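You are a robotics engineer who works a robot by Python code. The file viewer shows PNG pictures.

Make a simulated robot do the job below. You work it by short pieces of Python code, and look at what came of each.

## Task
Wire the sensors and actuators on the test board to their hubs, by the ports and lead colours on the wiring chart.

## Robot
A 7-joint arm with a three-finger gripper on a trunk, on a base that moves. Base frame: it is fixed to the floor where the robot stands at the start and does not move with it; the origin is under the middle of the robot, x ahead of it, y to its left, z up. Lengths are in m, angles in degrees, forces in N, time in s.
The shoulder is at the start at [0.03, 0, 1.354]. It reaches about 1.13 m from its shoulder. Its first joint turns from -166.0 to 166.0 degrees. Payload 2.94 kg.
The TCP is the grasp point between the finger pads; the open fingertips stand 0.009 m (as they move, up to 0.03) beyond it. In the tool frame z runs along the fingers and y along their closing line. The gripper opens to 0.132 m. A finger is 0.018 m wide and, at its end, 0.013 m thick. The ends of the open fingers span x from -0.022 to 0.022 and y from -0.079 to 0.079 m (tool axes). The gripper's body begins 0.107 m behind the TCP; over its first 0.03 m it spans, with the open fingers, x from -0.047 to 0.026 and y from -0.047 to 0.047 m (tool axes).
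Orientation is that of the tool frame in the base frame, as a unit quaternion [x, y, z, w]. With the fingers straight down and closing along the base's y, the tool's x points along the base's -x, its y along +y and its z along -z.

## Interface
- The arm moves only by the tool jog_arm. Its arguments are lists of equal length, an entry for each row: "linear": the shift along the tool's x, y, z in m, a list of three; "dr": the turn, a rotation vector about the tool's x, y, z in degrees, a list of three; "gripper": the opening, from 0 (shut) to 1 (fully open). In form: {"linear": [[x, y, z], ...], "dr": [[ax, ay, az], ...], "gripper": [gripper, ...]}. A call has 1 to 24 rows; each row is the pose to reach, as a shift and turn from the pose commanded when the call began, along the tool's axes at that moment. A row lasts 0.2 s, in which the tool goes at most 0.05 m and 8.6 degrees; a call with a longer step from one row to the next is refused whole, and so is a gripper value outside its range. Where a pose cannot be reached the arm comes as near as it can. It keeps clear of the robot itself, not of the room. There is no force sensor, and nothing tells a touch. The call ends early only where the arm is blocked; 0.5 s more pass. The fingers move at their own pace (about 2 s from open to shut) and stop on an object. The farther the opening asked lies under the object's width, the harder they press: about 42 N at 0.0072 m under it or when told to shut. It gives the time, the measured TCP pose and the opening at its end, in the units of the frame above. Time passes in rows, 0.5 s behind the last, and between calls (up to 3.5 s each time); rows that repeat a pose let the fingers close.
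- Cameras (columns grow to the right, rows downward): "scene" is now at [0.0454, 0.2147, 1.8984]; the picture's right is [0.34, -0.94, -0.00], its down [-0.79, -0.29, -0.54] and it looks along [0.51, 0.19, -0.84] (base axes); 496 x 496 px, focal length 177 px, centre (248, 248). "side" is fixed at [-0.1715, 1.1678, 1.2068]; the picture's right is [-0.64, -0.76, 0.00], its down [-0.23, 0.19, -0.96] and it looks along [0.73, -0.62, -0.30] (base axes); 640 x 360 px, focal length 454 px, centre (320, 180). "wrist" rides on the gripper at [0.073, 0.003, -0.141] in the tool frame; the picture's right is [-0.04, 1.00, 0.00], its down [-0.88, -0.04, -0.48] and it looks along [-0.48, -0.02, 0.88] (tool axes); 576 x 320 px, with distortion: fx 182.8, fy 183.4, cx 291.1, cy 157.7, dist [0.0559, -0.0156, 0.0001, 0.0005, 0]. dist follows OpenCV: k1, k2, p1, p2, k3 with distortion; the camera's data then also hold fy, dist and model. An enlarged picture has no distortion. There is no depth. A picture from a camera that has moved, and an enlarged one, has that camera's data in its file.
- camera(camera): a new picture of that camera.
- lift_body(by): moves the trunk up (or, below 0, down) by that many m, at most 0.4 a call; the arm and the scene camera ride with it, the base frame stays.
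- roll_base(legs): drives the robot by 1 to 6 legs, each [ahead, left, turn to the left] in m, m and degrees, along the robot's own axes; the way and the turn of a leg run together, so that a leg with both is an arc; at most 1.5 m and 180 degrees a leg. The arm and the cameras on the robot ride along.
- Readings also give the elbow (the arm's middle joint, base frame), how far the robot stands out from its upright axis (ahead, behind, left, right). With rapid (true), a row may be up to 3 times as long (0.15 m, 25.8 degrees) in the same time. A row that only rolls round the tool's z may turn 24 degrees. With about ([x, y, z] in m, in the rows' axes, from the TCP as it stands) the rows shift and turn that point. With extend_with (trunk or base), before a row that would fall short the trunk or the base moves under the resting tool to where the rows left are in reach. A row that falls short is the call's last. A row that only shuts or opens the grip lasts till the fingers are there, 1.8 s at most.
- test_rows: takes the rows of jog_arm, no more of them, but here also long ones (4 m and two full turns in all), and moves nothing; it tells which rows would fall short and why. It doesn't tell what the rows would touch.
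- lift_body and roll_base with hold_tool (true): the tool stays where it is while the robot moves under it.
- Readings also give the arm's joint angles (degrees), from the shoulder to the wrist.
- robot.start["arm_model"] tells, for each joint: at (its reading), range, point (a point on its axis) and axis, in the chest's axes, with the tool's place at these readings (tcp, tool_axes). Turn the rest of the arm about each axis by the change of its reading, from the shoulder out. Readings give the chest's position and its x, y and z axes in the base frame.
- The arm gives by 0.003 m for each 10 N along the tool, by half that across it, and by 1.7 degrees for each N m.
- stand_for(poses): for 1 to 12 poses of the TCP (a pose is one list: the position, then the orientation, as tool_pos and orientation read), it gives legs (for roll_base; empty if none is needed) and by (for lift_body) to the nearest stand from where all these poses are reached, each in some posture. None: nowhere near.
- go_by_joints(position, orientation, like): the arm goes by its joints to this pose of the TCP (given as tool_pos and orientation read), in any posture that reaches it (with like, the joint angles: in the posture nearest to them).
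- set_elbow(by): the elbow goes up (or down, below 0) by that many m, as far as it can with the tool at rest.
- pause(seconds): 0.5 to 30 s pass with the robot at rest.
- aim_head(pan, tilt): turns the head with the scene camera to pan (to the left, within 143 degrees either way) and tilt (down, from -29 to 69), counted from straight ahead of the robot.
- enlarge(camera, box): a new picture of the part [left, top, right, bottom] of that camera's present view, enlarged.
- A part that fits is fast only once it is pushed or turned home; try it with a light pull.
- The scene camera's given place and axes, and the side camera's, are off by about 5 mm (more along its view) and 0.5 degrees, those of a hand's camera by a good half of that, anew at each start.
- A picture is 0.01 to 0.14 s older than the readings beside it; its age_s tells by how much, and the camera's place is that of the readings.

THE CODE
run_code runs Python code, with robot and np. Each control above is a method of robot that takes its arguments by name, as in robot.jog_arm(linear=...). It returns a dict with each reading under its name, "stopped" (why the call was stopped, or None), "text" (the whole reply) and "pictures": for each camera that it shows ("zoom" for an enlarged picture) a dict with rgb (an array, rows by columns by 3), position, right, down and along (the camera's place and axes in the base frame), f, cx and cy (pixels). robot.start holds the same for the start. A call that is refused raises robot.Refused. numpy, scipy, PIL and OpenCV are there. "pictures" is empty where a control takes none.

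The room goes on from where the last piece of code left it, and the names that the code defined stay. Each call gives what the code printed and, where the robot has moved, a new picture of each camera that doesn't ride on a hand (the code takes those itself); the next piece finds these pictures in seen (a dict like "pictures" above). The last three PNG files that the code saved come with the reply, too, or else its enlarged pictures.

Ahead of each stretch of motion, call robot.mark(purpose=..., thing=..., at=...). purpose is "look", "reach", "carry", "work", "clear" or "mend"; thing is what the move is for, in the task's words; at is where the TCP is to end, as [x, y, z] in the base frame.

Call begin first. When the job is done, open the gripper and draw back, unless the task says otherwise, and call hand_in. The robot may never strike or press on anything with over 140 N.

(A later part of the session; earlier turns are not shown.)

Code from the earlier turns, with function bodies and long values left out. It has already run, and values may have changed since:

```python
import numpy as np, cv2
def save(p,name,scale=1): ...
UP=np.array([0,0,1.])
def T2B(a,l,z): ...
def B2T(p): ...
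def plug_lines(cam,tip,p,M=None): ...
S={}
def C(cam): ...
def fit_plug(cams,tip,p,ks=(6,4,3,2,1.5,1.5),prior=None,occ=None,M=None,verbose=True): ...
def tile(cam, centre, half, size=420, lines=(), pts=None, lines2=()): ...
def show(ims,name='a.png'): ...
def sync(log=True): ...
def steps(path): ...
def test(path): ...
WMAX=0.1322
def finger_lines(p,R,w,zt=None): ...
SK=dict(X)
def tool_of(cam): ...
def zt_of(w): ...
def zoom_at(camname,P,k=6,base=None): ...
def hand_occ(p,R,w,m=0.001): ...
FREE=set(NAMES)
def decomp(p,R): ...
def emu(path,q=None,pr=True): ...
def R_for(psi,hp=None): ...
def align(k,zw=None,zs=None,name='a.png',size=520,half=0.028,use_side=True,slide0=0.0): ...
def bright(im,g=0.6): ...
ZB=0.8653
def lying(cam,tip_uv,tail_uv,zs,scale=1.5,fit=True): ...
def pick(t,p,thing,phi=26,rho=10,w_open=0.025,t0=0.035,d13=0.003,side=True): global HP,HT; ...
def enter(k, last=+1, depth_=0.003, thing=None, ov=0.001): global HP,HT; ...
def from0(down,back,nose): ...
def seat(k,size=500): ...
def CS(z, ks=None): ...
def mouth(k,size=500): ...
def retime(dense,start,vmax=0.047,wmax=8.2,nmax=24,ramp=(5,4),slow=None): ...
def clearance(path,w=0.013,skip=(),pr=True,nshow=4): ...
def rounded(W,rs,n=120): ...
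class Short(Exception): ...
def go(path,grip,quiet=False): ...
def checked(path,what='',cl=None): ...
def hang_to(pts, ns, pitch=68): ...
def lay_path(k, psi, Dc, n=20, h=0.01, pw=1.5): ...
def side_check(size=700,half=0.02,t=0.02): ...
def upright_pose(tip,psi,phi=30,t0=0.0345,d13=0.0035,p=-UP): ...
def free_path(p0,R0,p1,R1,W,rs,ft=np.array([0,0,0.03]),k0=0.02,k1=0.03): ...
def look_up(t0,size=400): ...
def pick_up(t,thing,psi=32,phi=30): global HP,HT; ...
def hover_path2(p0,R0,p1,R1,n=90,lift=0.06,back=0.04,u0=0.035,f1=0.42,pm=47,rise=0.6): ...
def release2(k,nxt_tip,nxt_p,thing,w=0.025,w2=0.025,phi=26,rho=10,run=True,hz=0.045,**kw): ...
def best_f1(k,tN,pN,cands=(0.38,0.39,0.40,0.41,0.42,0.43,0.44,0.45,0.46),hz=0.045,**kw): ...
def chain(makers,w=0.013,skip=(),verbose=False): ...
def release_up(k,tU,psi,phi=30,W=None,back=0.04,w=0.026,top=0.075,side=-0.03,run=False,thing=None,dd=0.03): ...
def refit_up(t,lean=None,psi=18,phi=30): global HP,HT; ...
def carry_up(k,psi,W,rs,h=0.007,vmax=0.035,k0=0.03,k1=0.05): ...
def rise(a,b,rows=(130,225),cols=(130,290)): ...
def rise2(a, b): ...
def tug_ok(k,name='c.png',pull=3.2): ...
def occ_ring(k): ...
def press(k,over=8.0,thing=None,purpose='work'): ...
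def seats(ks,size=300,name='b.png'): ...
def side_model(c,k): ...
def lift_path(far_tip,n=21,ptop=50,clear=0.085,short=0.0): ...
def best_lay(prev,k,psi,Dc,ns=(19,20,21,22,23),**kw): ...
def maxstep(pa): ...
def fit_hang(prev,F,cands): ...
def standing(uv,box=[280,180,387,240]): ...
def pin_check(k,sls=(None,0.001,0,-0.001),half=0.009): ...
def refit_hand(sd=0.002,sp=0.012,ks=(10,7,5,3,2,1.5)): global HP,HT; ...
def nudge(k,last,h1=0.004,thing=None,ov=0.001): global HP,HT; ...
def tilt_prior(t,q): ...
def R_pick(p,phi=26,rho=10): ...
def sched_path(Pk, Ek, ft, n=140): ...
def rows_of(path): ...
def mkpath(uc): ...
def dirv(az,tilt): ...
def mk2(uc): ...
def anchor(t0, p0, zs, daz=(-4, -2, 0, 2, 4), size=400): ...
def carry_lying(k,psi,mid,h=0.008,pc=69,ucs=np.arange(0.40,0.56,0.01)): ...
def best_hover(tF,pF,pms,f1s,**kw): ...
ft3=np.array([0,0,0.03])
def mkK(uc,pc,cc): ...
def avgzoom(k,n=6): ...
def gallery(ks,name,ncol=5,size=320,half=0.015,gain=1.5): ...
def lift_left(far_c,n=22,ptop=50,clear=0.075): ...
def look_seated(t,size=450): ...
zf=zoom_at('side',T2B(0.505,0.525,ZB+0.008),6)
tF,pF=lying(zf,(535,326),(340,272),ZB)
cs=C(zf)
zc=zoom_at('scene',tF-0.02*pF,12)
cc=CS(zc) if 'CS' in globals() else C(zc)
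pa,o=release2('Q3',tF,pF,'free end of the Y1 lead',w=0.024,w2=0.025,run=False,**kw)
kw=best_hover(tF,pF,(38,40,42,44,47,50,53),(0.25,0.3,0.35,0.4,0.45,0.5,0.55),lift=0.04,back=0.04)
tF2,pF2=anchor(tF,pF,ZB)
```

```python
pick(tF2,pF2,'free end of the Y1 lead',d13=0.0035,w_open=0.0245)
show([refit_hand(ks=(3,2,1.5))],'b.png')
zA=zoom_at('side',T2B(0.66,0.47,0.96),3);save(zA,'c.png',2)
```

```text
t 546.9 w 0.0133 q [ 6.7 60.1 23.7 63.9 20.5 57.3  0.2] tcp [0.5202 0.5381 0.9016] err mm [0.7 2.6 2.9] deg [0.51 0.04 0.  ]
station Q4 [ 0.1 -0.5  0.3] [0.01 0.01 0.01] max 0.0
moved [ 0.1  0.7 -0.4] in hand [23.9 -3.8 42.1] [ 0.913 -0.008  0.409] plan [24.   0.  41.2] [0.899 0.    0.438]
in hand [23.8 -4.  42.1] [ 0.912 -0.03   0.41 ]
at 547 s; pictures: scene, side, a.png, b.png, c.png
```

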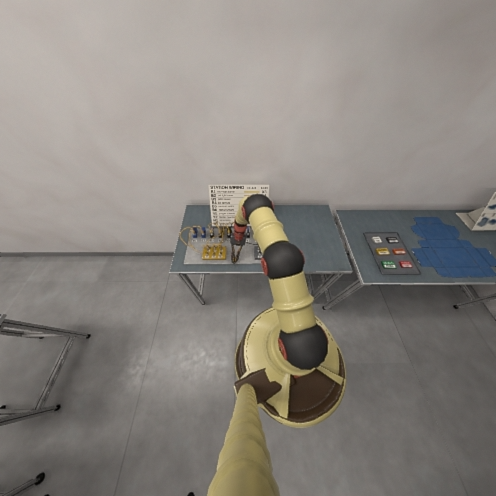

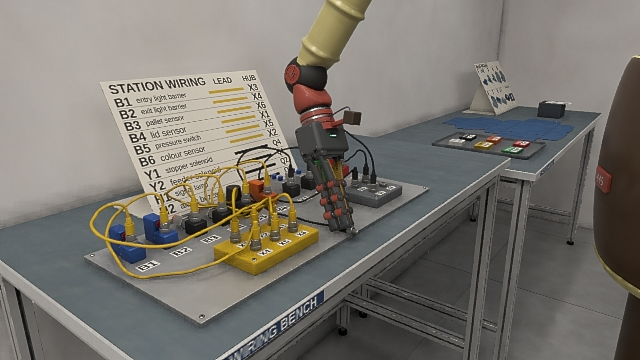

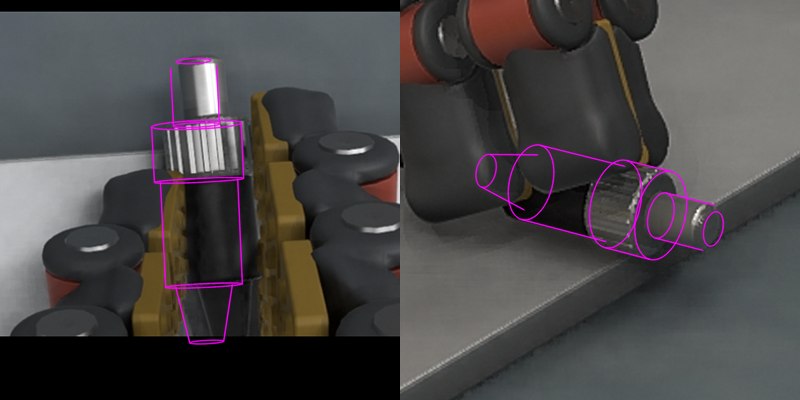

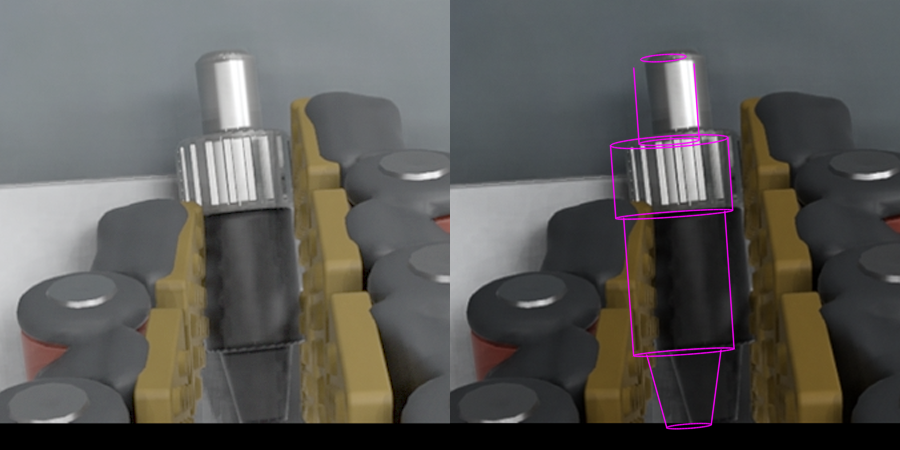

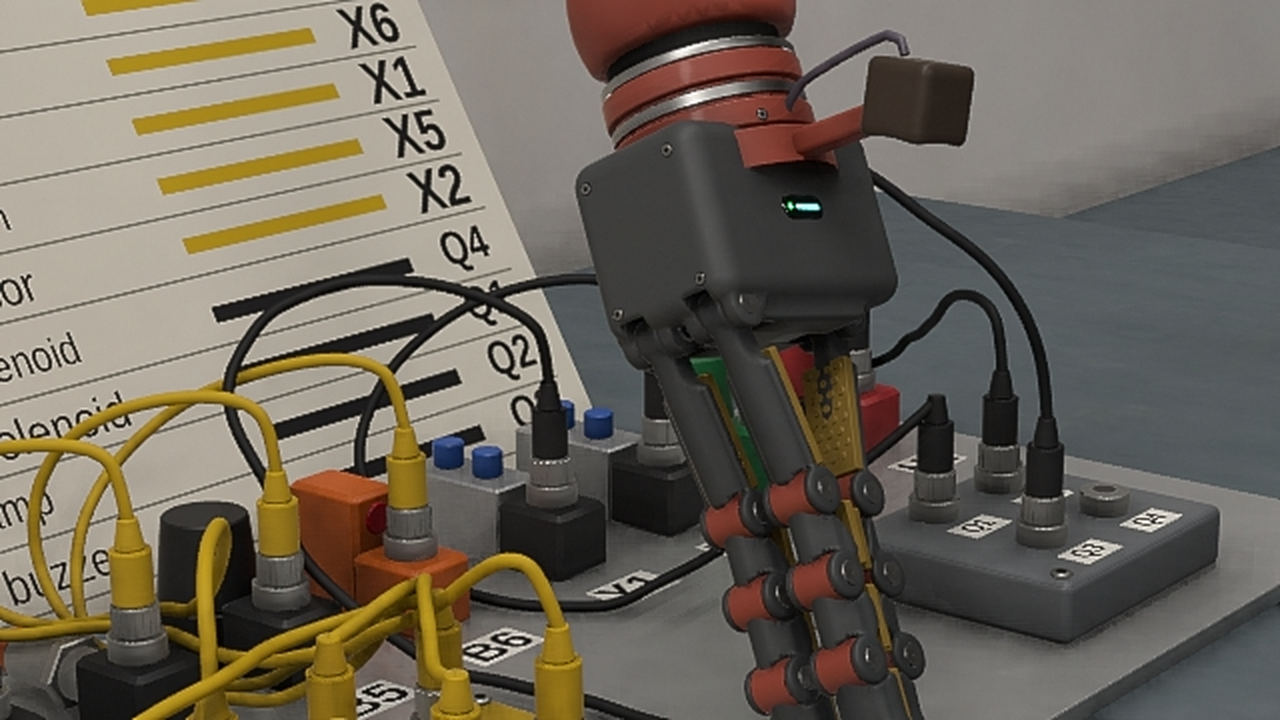

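```python
HT=np.array([0.0238,-0.0022,0.0423]);HP=np.array([0.90,-0.05,0.435]);HP/=np.linalg.norm(HP)
im=refit_hand(sd=0.001,ks=(3,2,1.5))
cb=C(S['wpic']);p,R=tool_of(cb);cs=C(zoom_at('side',tF2-0.02*pF2,6))
t3,p3,_=fit_plug([cs],tF2,pF2,occ=hand_occ(S['fp'],S['fR'],S['w']),prior=lambda a,q:np.r_[(a-tF2)/0.002,(q-pF2)/0.05],verbose=False);print(B2T(t3).round(4),B2T(p3).round(3),B2T(R@HP).round(3))
pp=t3-R@HT
show([im,bright(tile(cs,tF2-0.024*pF2+0.005*UP,0.035,450,lines=plug_lines(cs,t3,p3),lines2=finger_lines(pp,R,S['w'])))])
n_=np.array([-HP[2],0,HP[0]]);print('finger end past the axis (mm): single',((np.array([-0.009,0,zt_of(0.0145)])-HT)@n_*1e3).round(1))
```

```text
in hand [23.8 -2.5 42. ] [ 0.902 -0.06   0.428]
[0.4805 0.5424 0.8729] [-0.999 -0.014  0.032] [-1.    -0.021  0.019]
finger end past the axis (mm): single 2.3
at 547 s; pictures: a.png
```

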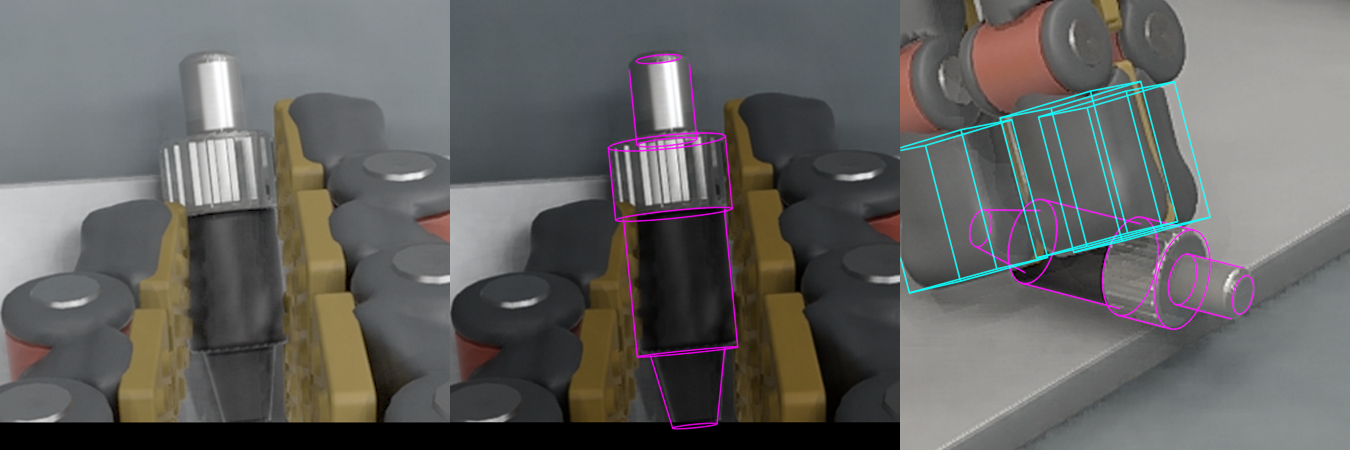

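```python
psi4=16;Rh=R_for(psi4);PQ=SK['Q4']+0.009*UP;p1=PQ-Rh@HT;P0=S['cp']+S['cR']@HT
e0=np.array(decomp(S['cp'],S['cR']));e1=np.array(decomp(p1,Rh));print(e0.round(0),e1.round(0))
AP=T2B(0.44,0.465,1.14);eA=np.array([76,0,0.])
d=sched_path([(0,P0),(0.14,P0+0.04*UP),(0.6,T2B(0.455,0.52,1.05)),(1,AP)],[(0,e0),(0.05,e0),(1,eA)],HT)
up_=retime(d,(S['cp'],S['cR']),ramp=(3,3),vmax=0.04)
def mkdown(uc,pc):
    d=sched_path([(0,AP),(0.35,T2B(0.47,0.375,1.07)),(0.7,T2B(0.528,0.332,0.975)),(0.92,PQ+0.016*UP),(1,PQ)],[(0,eA),(uc,(pc,0,0)),(0.92,e1),(1,e1)],HT);d[-1]=(p1,Rh)
    return retime(d,(S['cp'],S['cR']),ramp=(3,4),vmax=0.035)
def bestdown():
    res=[]
    for uc in np.arange(0.36,0.6,0.02):
        for pc in (42,45,48):
            pa=mkdown(uc,pc);o=emu(pa,pr=False);res.append((min(np.abs(o[:,5]).min().round(1),5)-0.3*len(pa),round(uc,2),pc,len(pa)))
    res.sort(reverse=True);print(res[:3]);return mkdown(*res[0][1:3])
out=chain([lambda:up_,bestdown],verbose=True);print(test(up_))
```

```text
[114. -17.  12.] [ 28. -23.  -8.]
-- 12 [0.036 7.467]
max dq [1. 8. 1. 7. 4. 7. 2.] min [ 3.  1. 24. 62.  0. 21. -4.] max [  7.  61.  33. 112.  20.  59.   1.] end [  3.   1.  33. 112.   0.  21.  -0.   0.] err 0.0
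   min|J6| 20.8
clear: fingers-board 4 mm @0; fingers-table 12 mm @0; fingers-hubX 37 mm @0; fingers-plugX6 63 mm @0
[0.479 0.539 0.877] [114. -17.  12.] [ 7. 61. 24. 62. 20. 58.  1.  0.]
[0.479 0.539 0.897] [114. -17.  12.] [ 7. 58. 24. 64. 20. 59.  1.  0.]
[0.478 0.539 0.93 ] [113. -16.  11.] [ 7. 53. 25. 67. 19. 59.  1.  0.]
[0.473 0.536 0.964] [111. -15.  11.] [ 6. 47. 27. 71. 18. 57.  1.  0.]
[0.466 0.532 0.997] [108. -14.  10.] [ 6. 40. 28. 76. 17. 55. -0.  0.]
[0.458 0.525 1.029] [104. -12.   9.] [ 5. 33. 29. 82. 16. 51. -2.  0.]
[0.454 0.517 1.06 ] [ 99. -10.   7.] [ 5. 25. 31. 88. 14. 46. -3.  0.]
[0.45  0.504 1.088] [93. -7.  5.] [ 4. 17. 32. 95. 12. 40. -4.  0.]
[0.446 0.489 1.111] [86. -5.  3.] [  4.  10.  32. 101.   9.  33.  -4.   0.]
[0.442 0.475 1.129] [80. -2.  1.] [  3.   4.  33. 107.   5.  26.  -3.   0.]
[0.44  0.467 1.138] [77. -0.  0.] [  3.   1.  33. 111.   1.  22.  -1.   0.]
[0.44  0.465 1.14 ] [76.  0.  0.] [  3.   1.  33. 112.   0.  21.  -0.   0.]
[(1.1, np.float64(0.58), 45, 13), (1.1, np.float64(0.52), 48, 13), (np.float64(0.8000000000000003), np.float64(0.5), 48, 13)]
-- 13 [0.033 7.749]
max dq [ 5.  8.  3.  6.  9. 13.  2.] min [  4.  -1.  33.  98. -24. -77.  -2.] max [ 32.  44.  52. 122.   1.  20.   2.] end [ 32.  44.  52.  98. -24. -77.  -2.   0.] err 0.1
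   min|J6| 5.3
clear: fingers-plugQ3 16 mm @12; fingers-ringQ4 17 mm @12; fingers-hubQ 25 mm @12; fingers-ringQ3 27 mm @12
[0.441 0.461 1.138] [75.  0.  0.] [  4.   0.  33. 112.   0.  20.  -0.   0.]
[0.443 0.446 1.13 ] [73.  0.  0.] [  5.  -0.  34. 115.   0.  15.  -0.   0.]
[0.449 0.421 1.114] [68.  0.  0.] [  9.  -1.  35. 118.   1.   5.  -1.   0.]
[0.458 0.395 1.094] [63.  0.  0.] [ 12.   0.  37. 121.  -0.  -6.   0.   0.]
[0.47  0.375 1.07 ] [57.  0. -0.] [ 14.   3.  40. 122.  -0. -18.   0.   0.]
[0.486 0.359 1.044] [52.  0. -0.] [ 16.   8.  43. 121.  -0. -30.   0.   0.]
[0.503 0.345 1.017] [47.  0. -0.] [ 18.  14.  46. 118.  -0. -41.   0.   0.]
[0.52  0.335 0.989] [41. -2. -1.] [ 20.  21.  48. 115.  -3. -52.   1.   0.]
[0.533 0.331 0.966] [ 35. -10.  -4.] [ 25.  28.  51. 110. -11. -64.   2.   0.]
[0.546 0.331 0.944] [ 30. -19.  -6.] [ 30.  36.  52. 104. -20. -73.  -0.   0.]
[0.553 0.331 0.923] [ 28. -23.  -8.] [ 32.  41.  52. 100. -24. -77.  -2.   0.]
[0.553 0.331 0.911] [ 28. -23.  -8.] [ 32.  43.  52.  99. -24. -77.  -2.   0.]
[0.553 0.331 0.907] [ 28. -23.  -8.] [ 32.  44.  52.  98. -24. -77.  -2.   0.]
every row is in reach
at 547 s; pictures: scene, side
```

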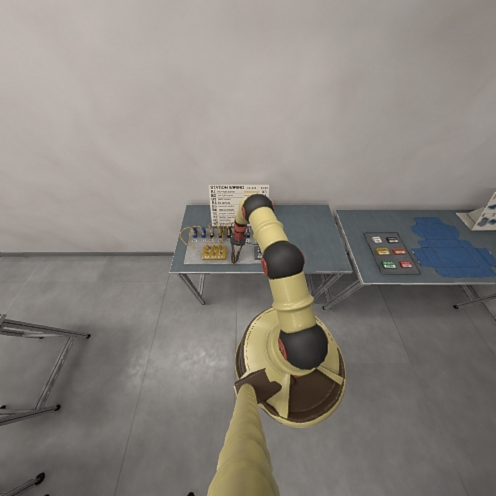

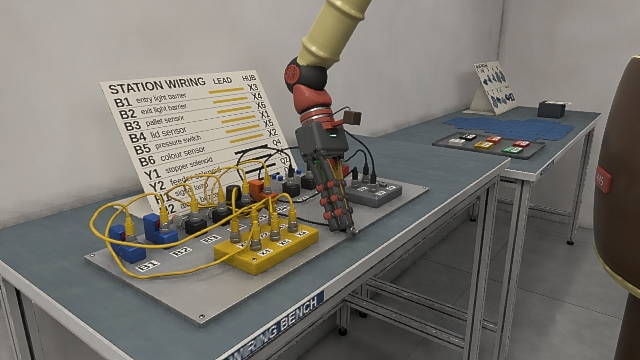

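```python
robot.mark(purpose='carry',thing='free end of the Y1 lead to Q4',at=p1.tolist())
go(up_,0)
save(zoom_at('side',T2B(0.6,0.48,1.02),1.7),'a.png',2);save(zoom_at('scene',T2B(0.62,0.48,0.98),4),'b.png',2)
```

```text
t 550.3 w 0.0133 q [ 2.600e+00 -1.000e-01  3.290e+01  1.119e+02 -6.000e-01  2.140e+01
  1.500e+00] tcp [0.4507 0.4724 1.1865] err mm [-0.7  0.9 -0. ] deg [-0.18  0.36 -0.41]
at 550 s; pictures: scene, side, a.png, b.png
```

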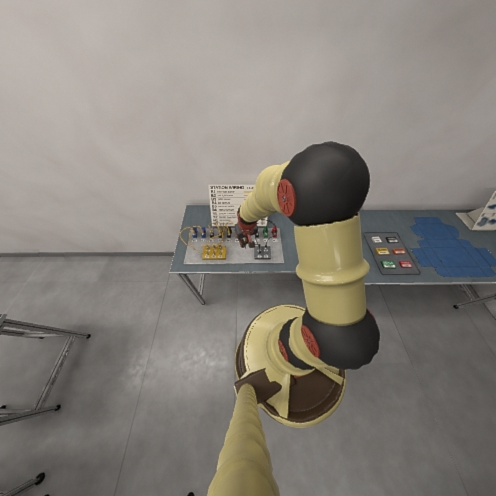

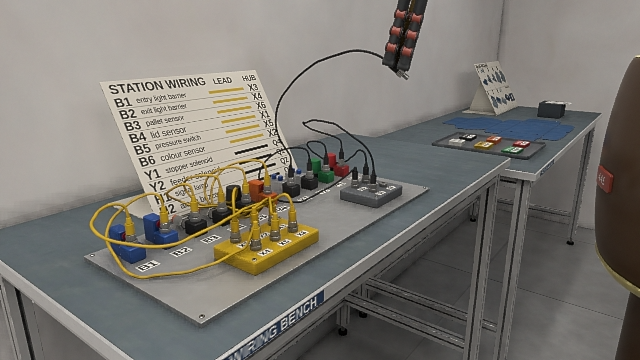

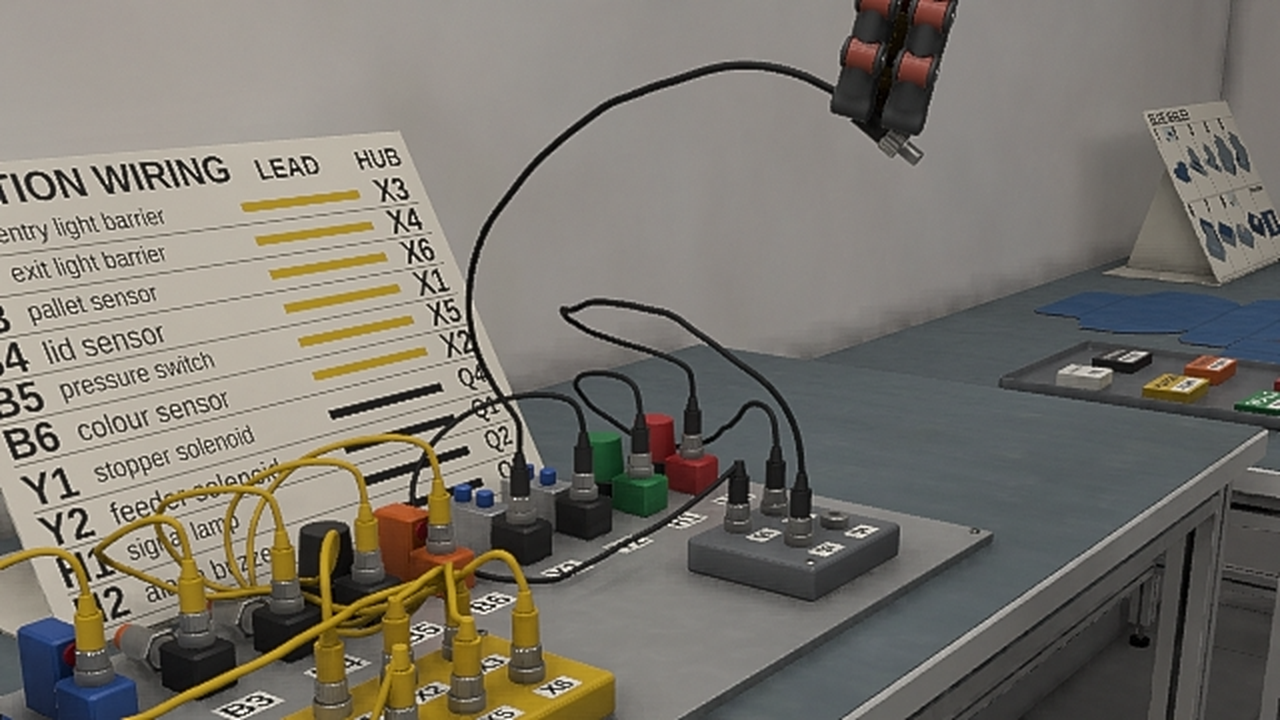

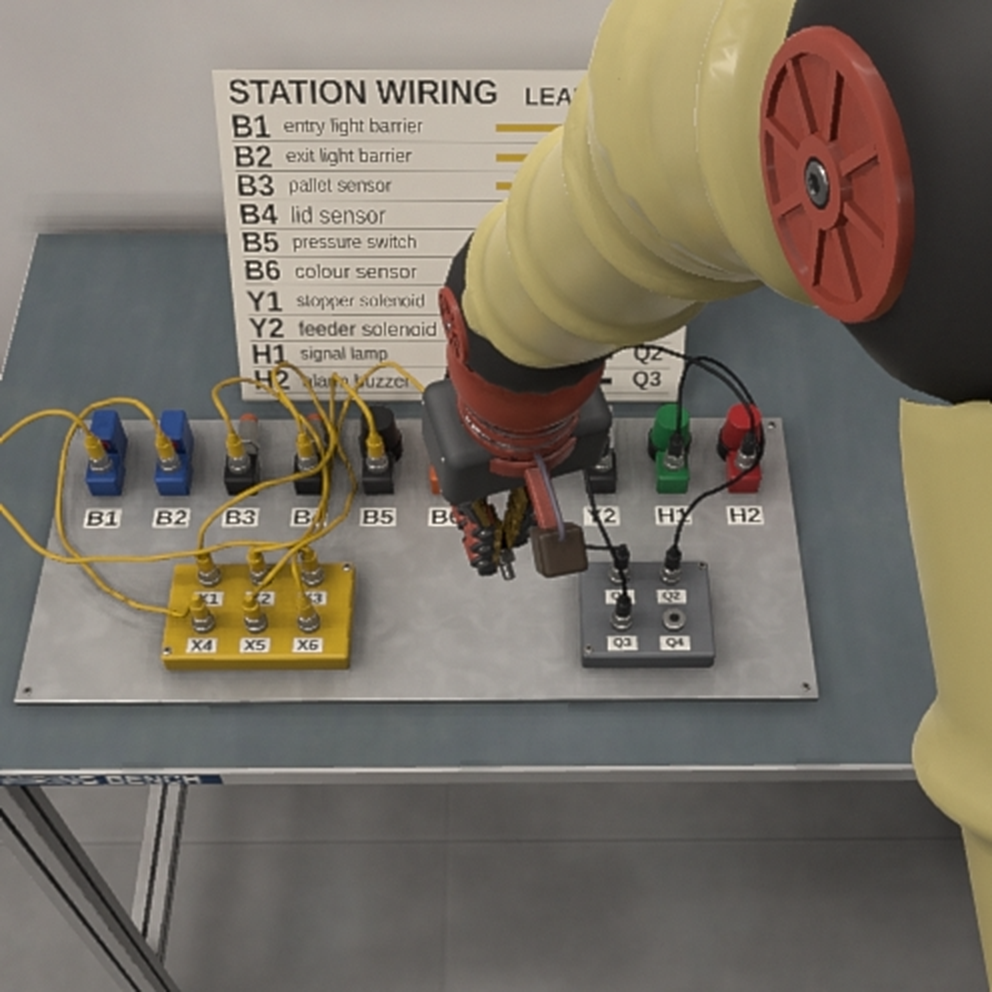

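```python
psi4=13;Rh=R_for(psi4);p1=PQ-Rh@HT;e1=np.array(decomp(p1,Rh))
out=chain([bestdown]);dn=out[0];tx=test(dn);print(tx);assert 'every row' in tx
robot.mark(purpose='carry',thing='free end of the Y1 lead to Q4',at=p1.tolist());go(dn,0)
align('Q4',size=520,half=0.026,slide0=-0.002)
save(zoom_at('side',T2B(0.6,0.42,0.97),2.5),'b.png',2)
```

```text
[(1.1, np.float64(0.56), 45, 13), (1.1, np.float64(0.5), 48, 13), (np.float64(0.8999999999999999), np.float64(0.54), 45, 13)]
-- 13 [0.032 7.426]
max dq [ 4.  8.  3.  6.  7. 13.  1.] min [  4.  -1.  33.  99. -18. -78.  -1.] max [ 29.  44.  52. 122.   0.  20.   2.] end [ 29.  44.  52.  99. -18. -78.  -1.   0.] err 0.0
   min|J6| 5.5
clear: fingers-plugQ3 16 mm @12; fingers-ringQ4 17 mm @12; fingers-hubQ 25 mm @12; fingers-ringQ3 27 mm @12
every row is in reach
t 554.4 w 0.0127 q [ 29.   14.2  84.5  82.  -19.7 -65.6   3.5] tcp [0.5238 0.3246 0.9481] err mm [-1.7 -1.3  1.1] deg [-0.1   0.11 -0.03]
in hand [24.6 -2.2 41.6] [ 0.903 -0.054  0.425] shift [ 0.8  0.2 -0.5] sock ok 0.85
side: slide -1.0 mm dz -0.2 score 4.73 (median 2.07), n 53
tip - socket (a,l,z) mm [-1.91  0.61  7.74] lean deg [-0.4  0.2] hand - cmd [-1.   0.6 -0.7]
at 554 s; pictures: scene, side, a.png, b.png
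```

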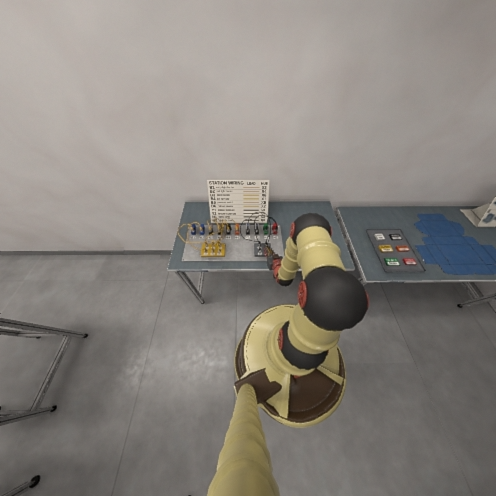

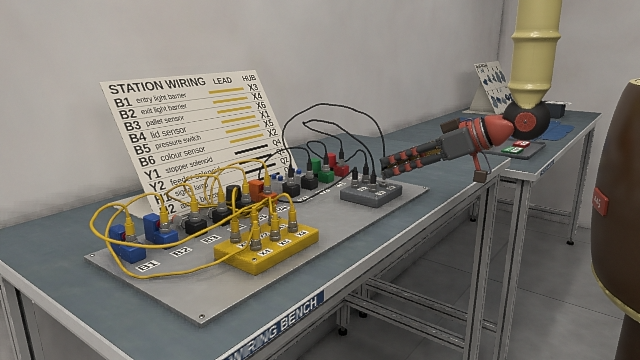

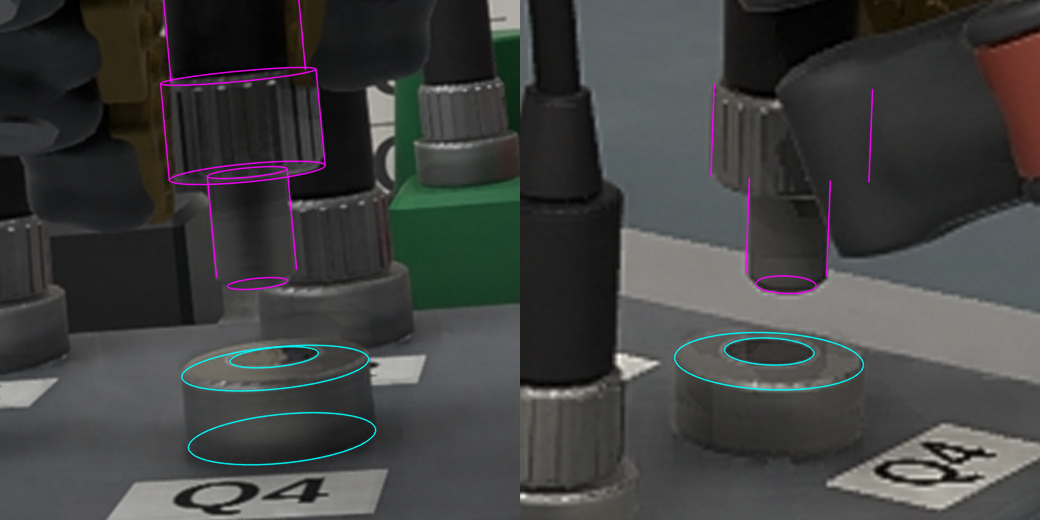

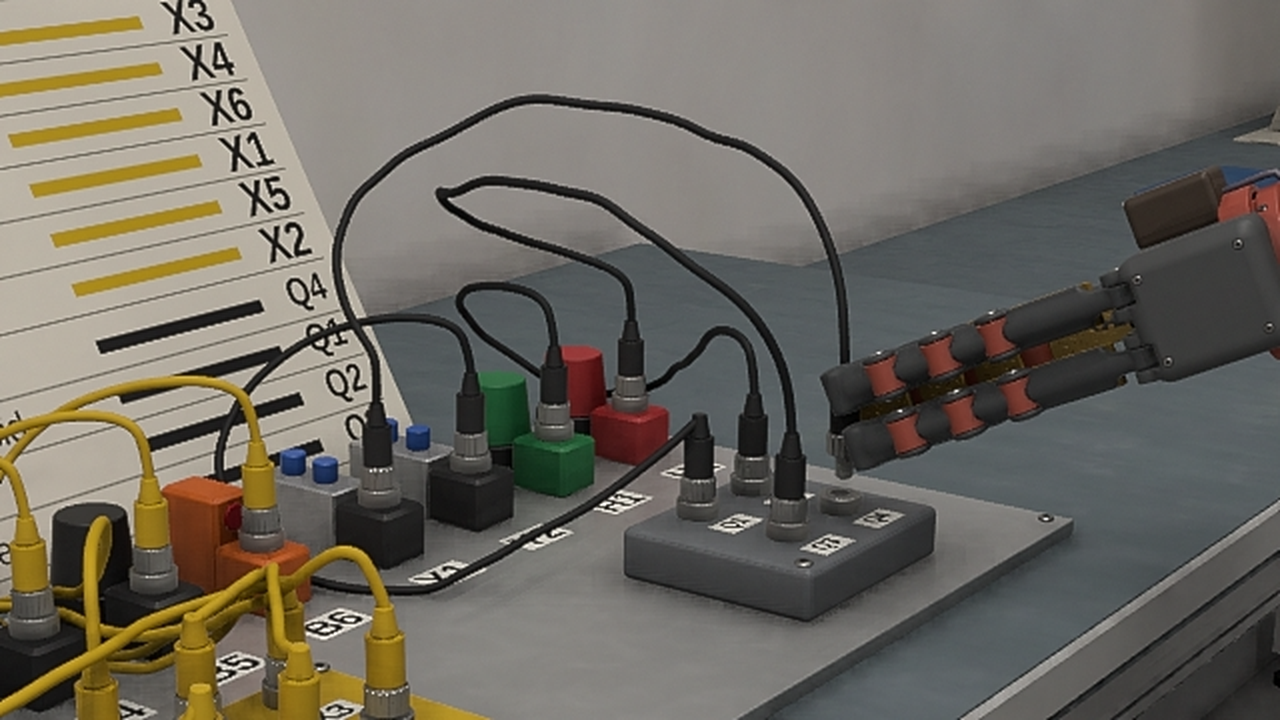

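```python
sync();HT=S['ht'].copy();HP=S['hp'].copy();align('Q4',size=600,half=0.022,slide0=-0.001)
```

```text
in hand [24.6 -2.2 41.4] [ 0.902 -0.052  0.428] shift [ 0.   0.  -0.1] sock ok 0.83
side: slide -0.8 mm dz -0.2 score 4.66 (median 2.14), n 53
tip - socket (a,l,z) mm [-1.84  0.62  7.75] lean deg [-0.2  0.3] hand - cmd [-0.8  0.6 -0.7]
at 554 s; pictures: a.png
```

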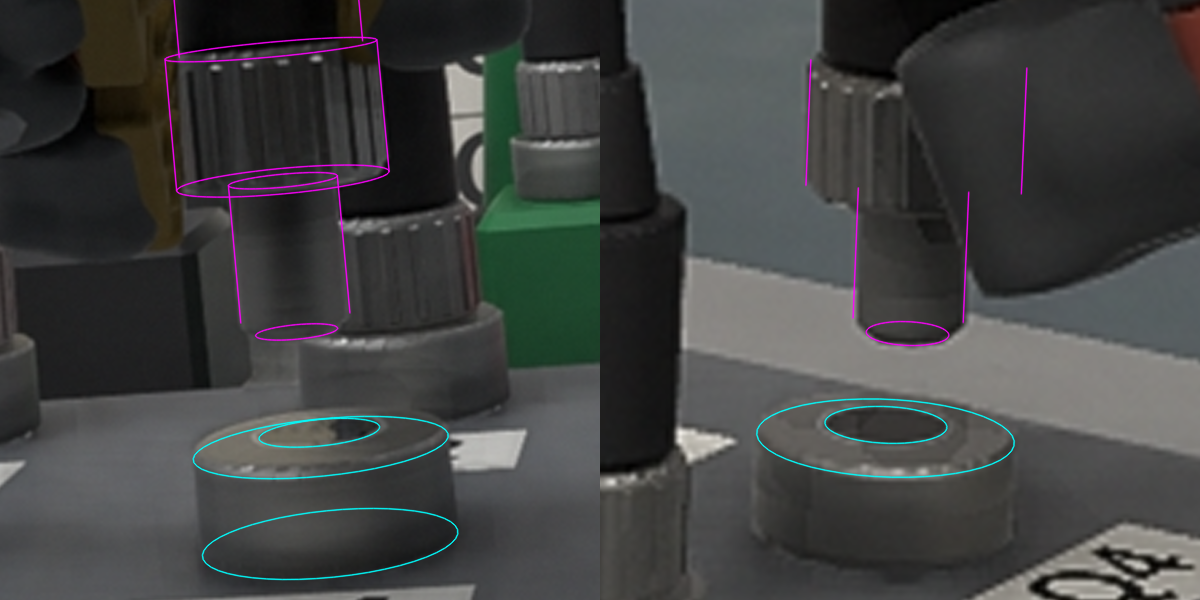

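```python
enter('Q4',last=-1,ov=0.0007);show(mouth('Q4'))
```

```text
aim fwd 1.8 left -0.4 (asked 0.0)
t 555.9 w 0.0133 q [ 28.8  16.3  84.9  80.1 -19.3 -66.2   3.2] tcp [0.5265 0.3249 0.9372] err mm [-0.8 -0.8  0.9] deg [-0.14 -0.22 -0.17]
  gauge: rock 3.3 mrad, nose-up 0.23 deg, lag fwd -0.7 left -0.9 up 0.9
at 556 s; pictures: scene, side, a.png
```

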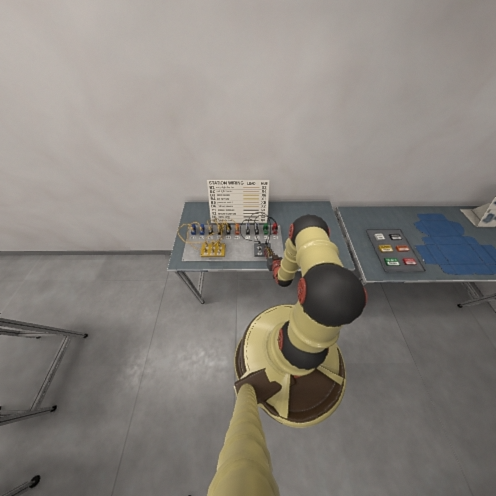

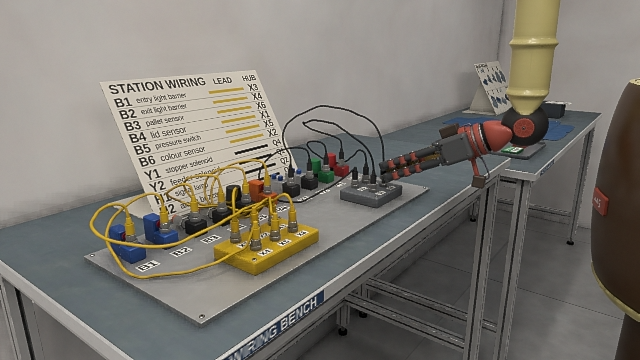

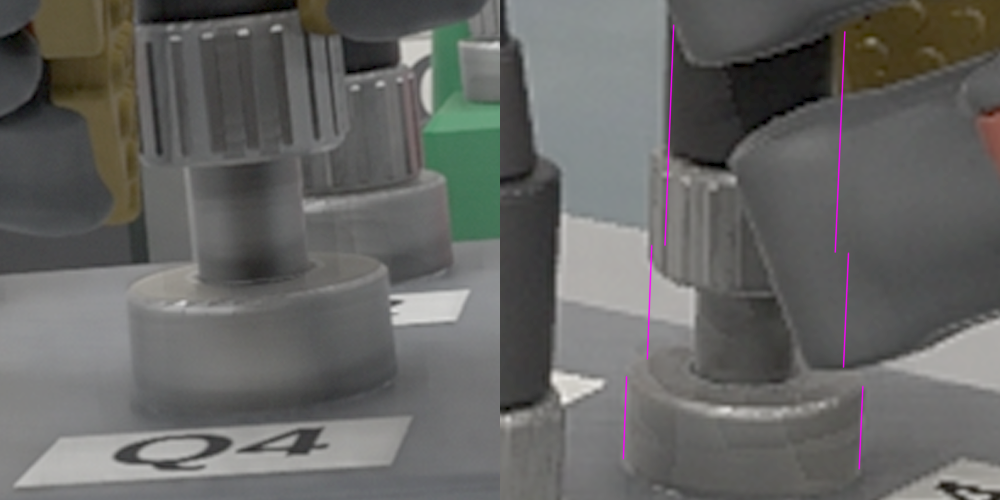

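```python
press('Q4',over=8.5);show(seat('Q4'))
```

```text
t 558.0 w 0.013 q [ 28.5  18.1  85.1  78.4 -18.6 -66.6   2.9] tcp [0.5259 0.3243 0.9284] err mm [ 1.1 -1.8  8.2] deg [-0.06 -1.45 -0.35]
  gauge: rock 1.4 mrad, nose-up 1.44 deg, lag fwd 1.3 left -1.7 up 8.2
at 558 s; pictures: scene, side, a.png
```

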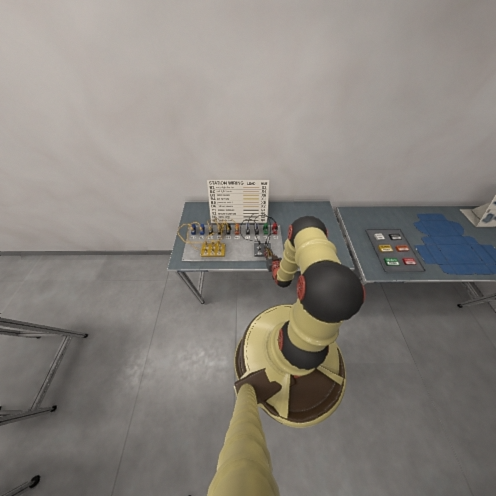

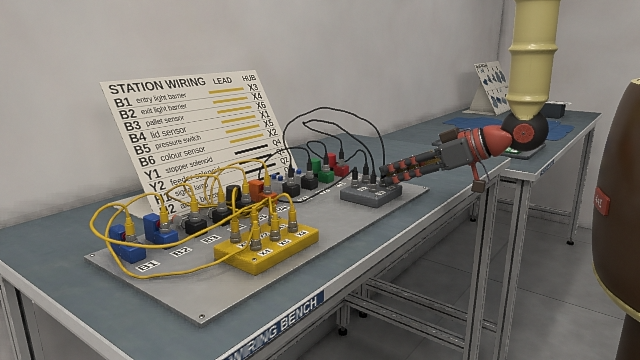

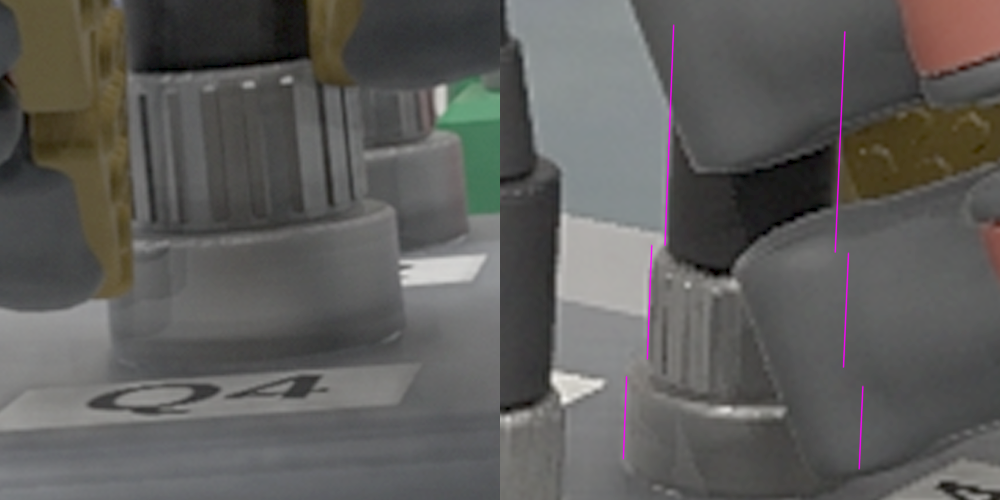

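```python
print(tug_ok('Q4',pull=2.3))
```

```text
t 559.1 w 0.013 q [ 29.   17.5  85.1  79.  -19.6 -66.5   3.1] tcp [0.5262 0.3244 0.9286] err mm [-1.5 -1.1 -1.8] deg [-0.16  0.33 -0.01]
  gauge: rock 4.2 mrad, nose-up -0.31 deg, lag fwd -1.4 left -1.3 up -1.8
rose: reading 0.1 mm, picture 0.1 mm
True
at 559 s; pictures: scene, side, c.png
```

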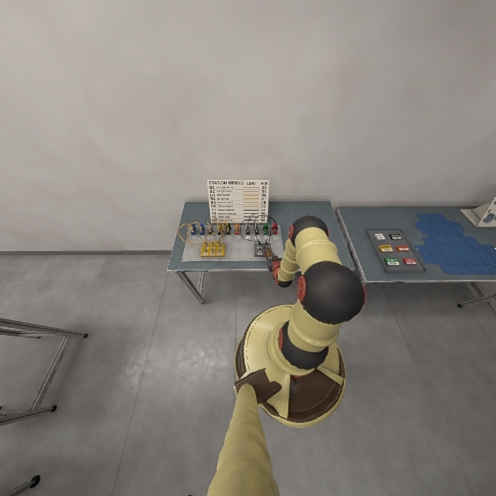

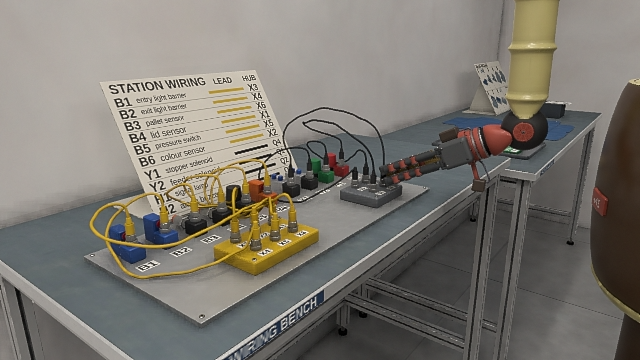

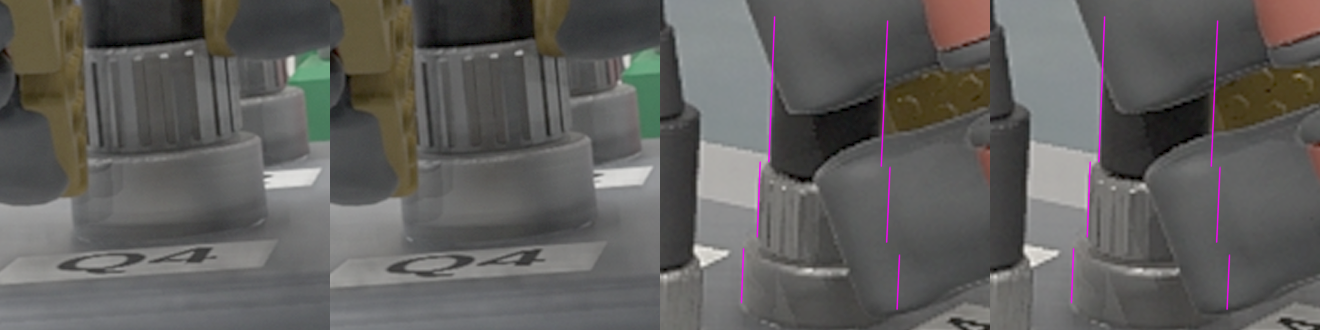

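```python
D=11-S['in0']['depth']*1e3;pn,Rn=from0(D+1.0,0,0);P0=pn+Rn@ft3;e0=np.array(decomp(pn,Rn));h=Rn[:,2].copy();h[2]=0;h/=np.linalg.norm(h)
PE=T2B(0.44,0.265,1.05)
d=sched_path([(0,P0),(0.25,P0-0.042*h+0.024*UP),(0.6,T2B(0.468,0.30,0.99)),(1,PE)],[(0,e0),(0.2,e0),(1,(42,-14,-5))],ft3)
pa=retime(d,(pn,Rn),ramp=(4,4),vmax=0.028);path=[(pn,Rn),(pn,Rn)]+pa;tx=test(path);print(len(pa),steps(path),tx);o=emu(path)
cl=clearance(pa[:5],0.024,skip=('plugQ4','ringQ4'));cl2=clearance(pa[5:],0.132)
for (p,R),q in zip(path,o): print(B2T(p+R@ft3).round(3),np.round(decomp(p,R),0),q.round(0))
assert 'every row' in tx and cl>0 and cl2>0.01 and np.abs(o[:,5]).min()>10
robot.mark(purpose='clear',thing='plug in Q4',at=pa[-1][0].tolist())
go(path[:2],[0,0.024/WMAX],quiet=True);FREE.discard('Q4')
go(pa,[0.024/WMAX]*5+[1.0]*(len(pa)-5))
gallery(['B1','B2','B3','B4','B5','B6','Y1','Y2','H1','H2'],'a.png')
gallery(['X1','X2','X3','X4','X5','X6','Q1','Q2','Q3','Q4'],'b.png')
save(zoom_at('scene',T2B(0.66,0.55,0.92),3.8),'c.png',2.4)
```

```text
11 (np.float64(0.027243568475577462), np.float64(4.082544219028042)) every row is in reach
max dq [1. 6. 3. 5. 0. 7. 2.] min [ 29.   7.  47. 101. -18. -81.  -2.] max [ 36.  41.  55. 131. -17. -54.   5.] end [ 36.   7.  47. 131. -17. -54.   5.   0.] err 0.0
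clear: fingers-hubQ 6 mm @0; fingers-plugQ3 11 mm @0; fingers-ringQ3 15 mm @0; fingers-board 31 mm @0
clear: fingers-plugQ3 113 mm @0; fingers-board 120 mm @0; fingers-table 122 mm @0; fingers-hubQ 123 mm @0
[0.554 0.332 0.914] [ 27. -18.  -5.] [ 29.  41.  52. 101. -18. -77.  -1.   0.]
[0.554 0.332 0.914] [ 27. -18.  -5.] [ 29.  41.  52. 101. -18. -77.  -1.   0.]
[0.551 0.331 0.916] [ 27. -18.  -5.] [ 29.  40.  52. 101. -18. -78.  -1.   0.]
[0.542 0.33  0.92 ] [ 27. -18.  -5.] [ 29.  40.  53. 102. -18. -79.  -1.   0.]
[0.526 0.326 0.929] [ 27. -18.  -5.] [ 30.  38.  54. 105. -18. -80.  -2.   0.]
[0.506 0.32  0.945] [ 27. -18.  -5.] [ 31.  35.  55. 108. -18. -81.  -2.   0.]
[0.488 0.312 0.963] [ 28. -18.  -5.] [ 32.  31.  55. 113. -18. -81.  -2.   0.]
[0.472 0.303 0.983] [ 30. -17.  -5.] [ 33.  26.  55. 117. -17. -79.  -1.   0.]
[0.46  0.292 1.004] [ 33. -16.  -5.] [ 34.  20.  53. 122. -17. -73.  -0.   0.]
[0.449 0.281 1.025] [ 37. -15.  -5.] [ 35.  14.  51. 127. -17. -66.   2.   0.]
[0.443 0.272 1.04 ] [ 40. -15.  -5.] [ 36.  10.  48. 130. -17. -59.   4.   0.]
[0.441 0.267 1.048] [ 41. -14.  -5.] [ 36.   7.  47. 131. -17. -55.   5.   0.]
[0.44  0.265 1.05 ] [ 42. -14.  -5.] [ 36.   7.  47. 131. -17. -54.   5.   0.]
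t 562.7 w 0.1306 q [ 36.4 -12.2  72.8 115.7 -19.5 -45.9   8.9] tcp [0.4156 0.2637 1.0687] err mm [-1.6  0.3 -0.8] deg [-0.    0.21 -0.04]
at 563 s; pictures: scene, side, a.png, b.png, c.png
```

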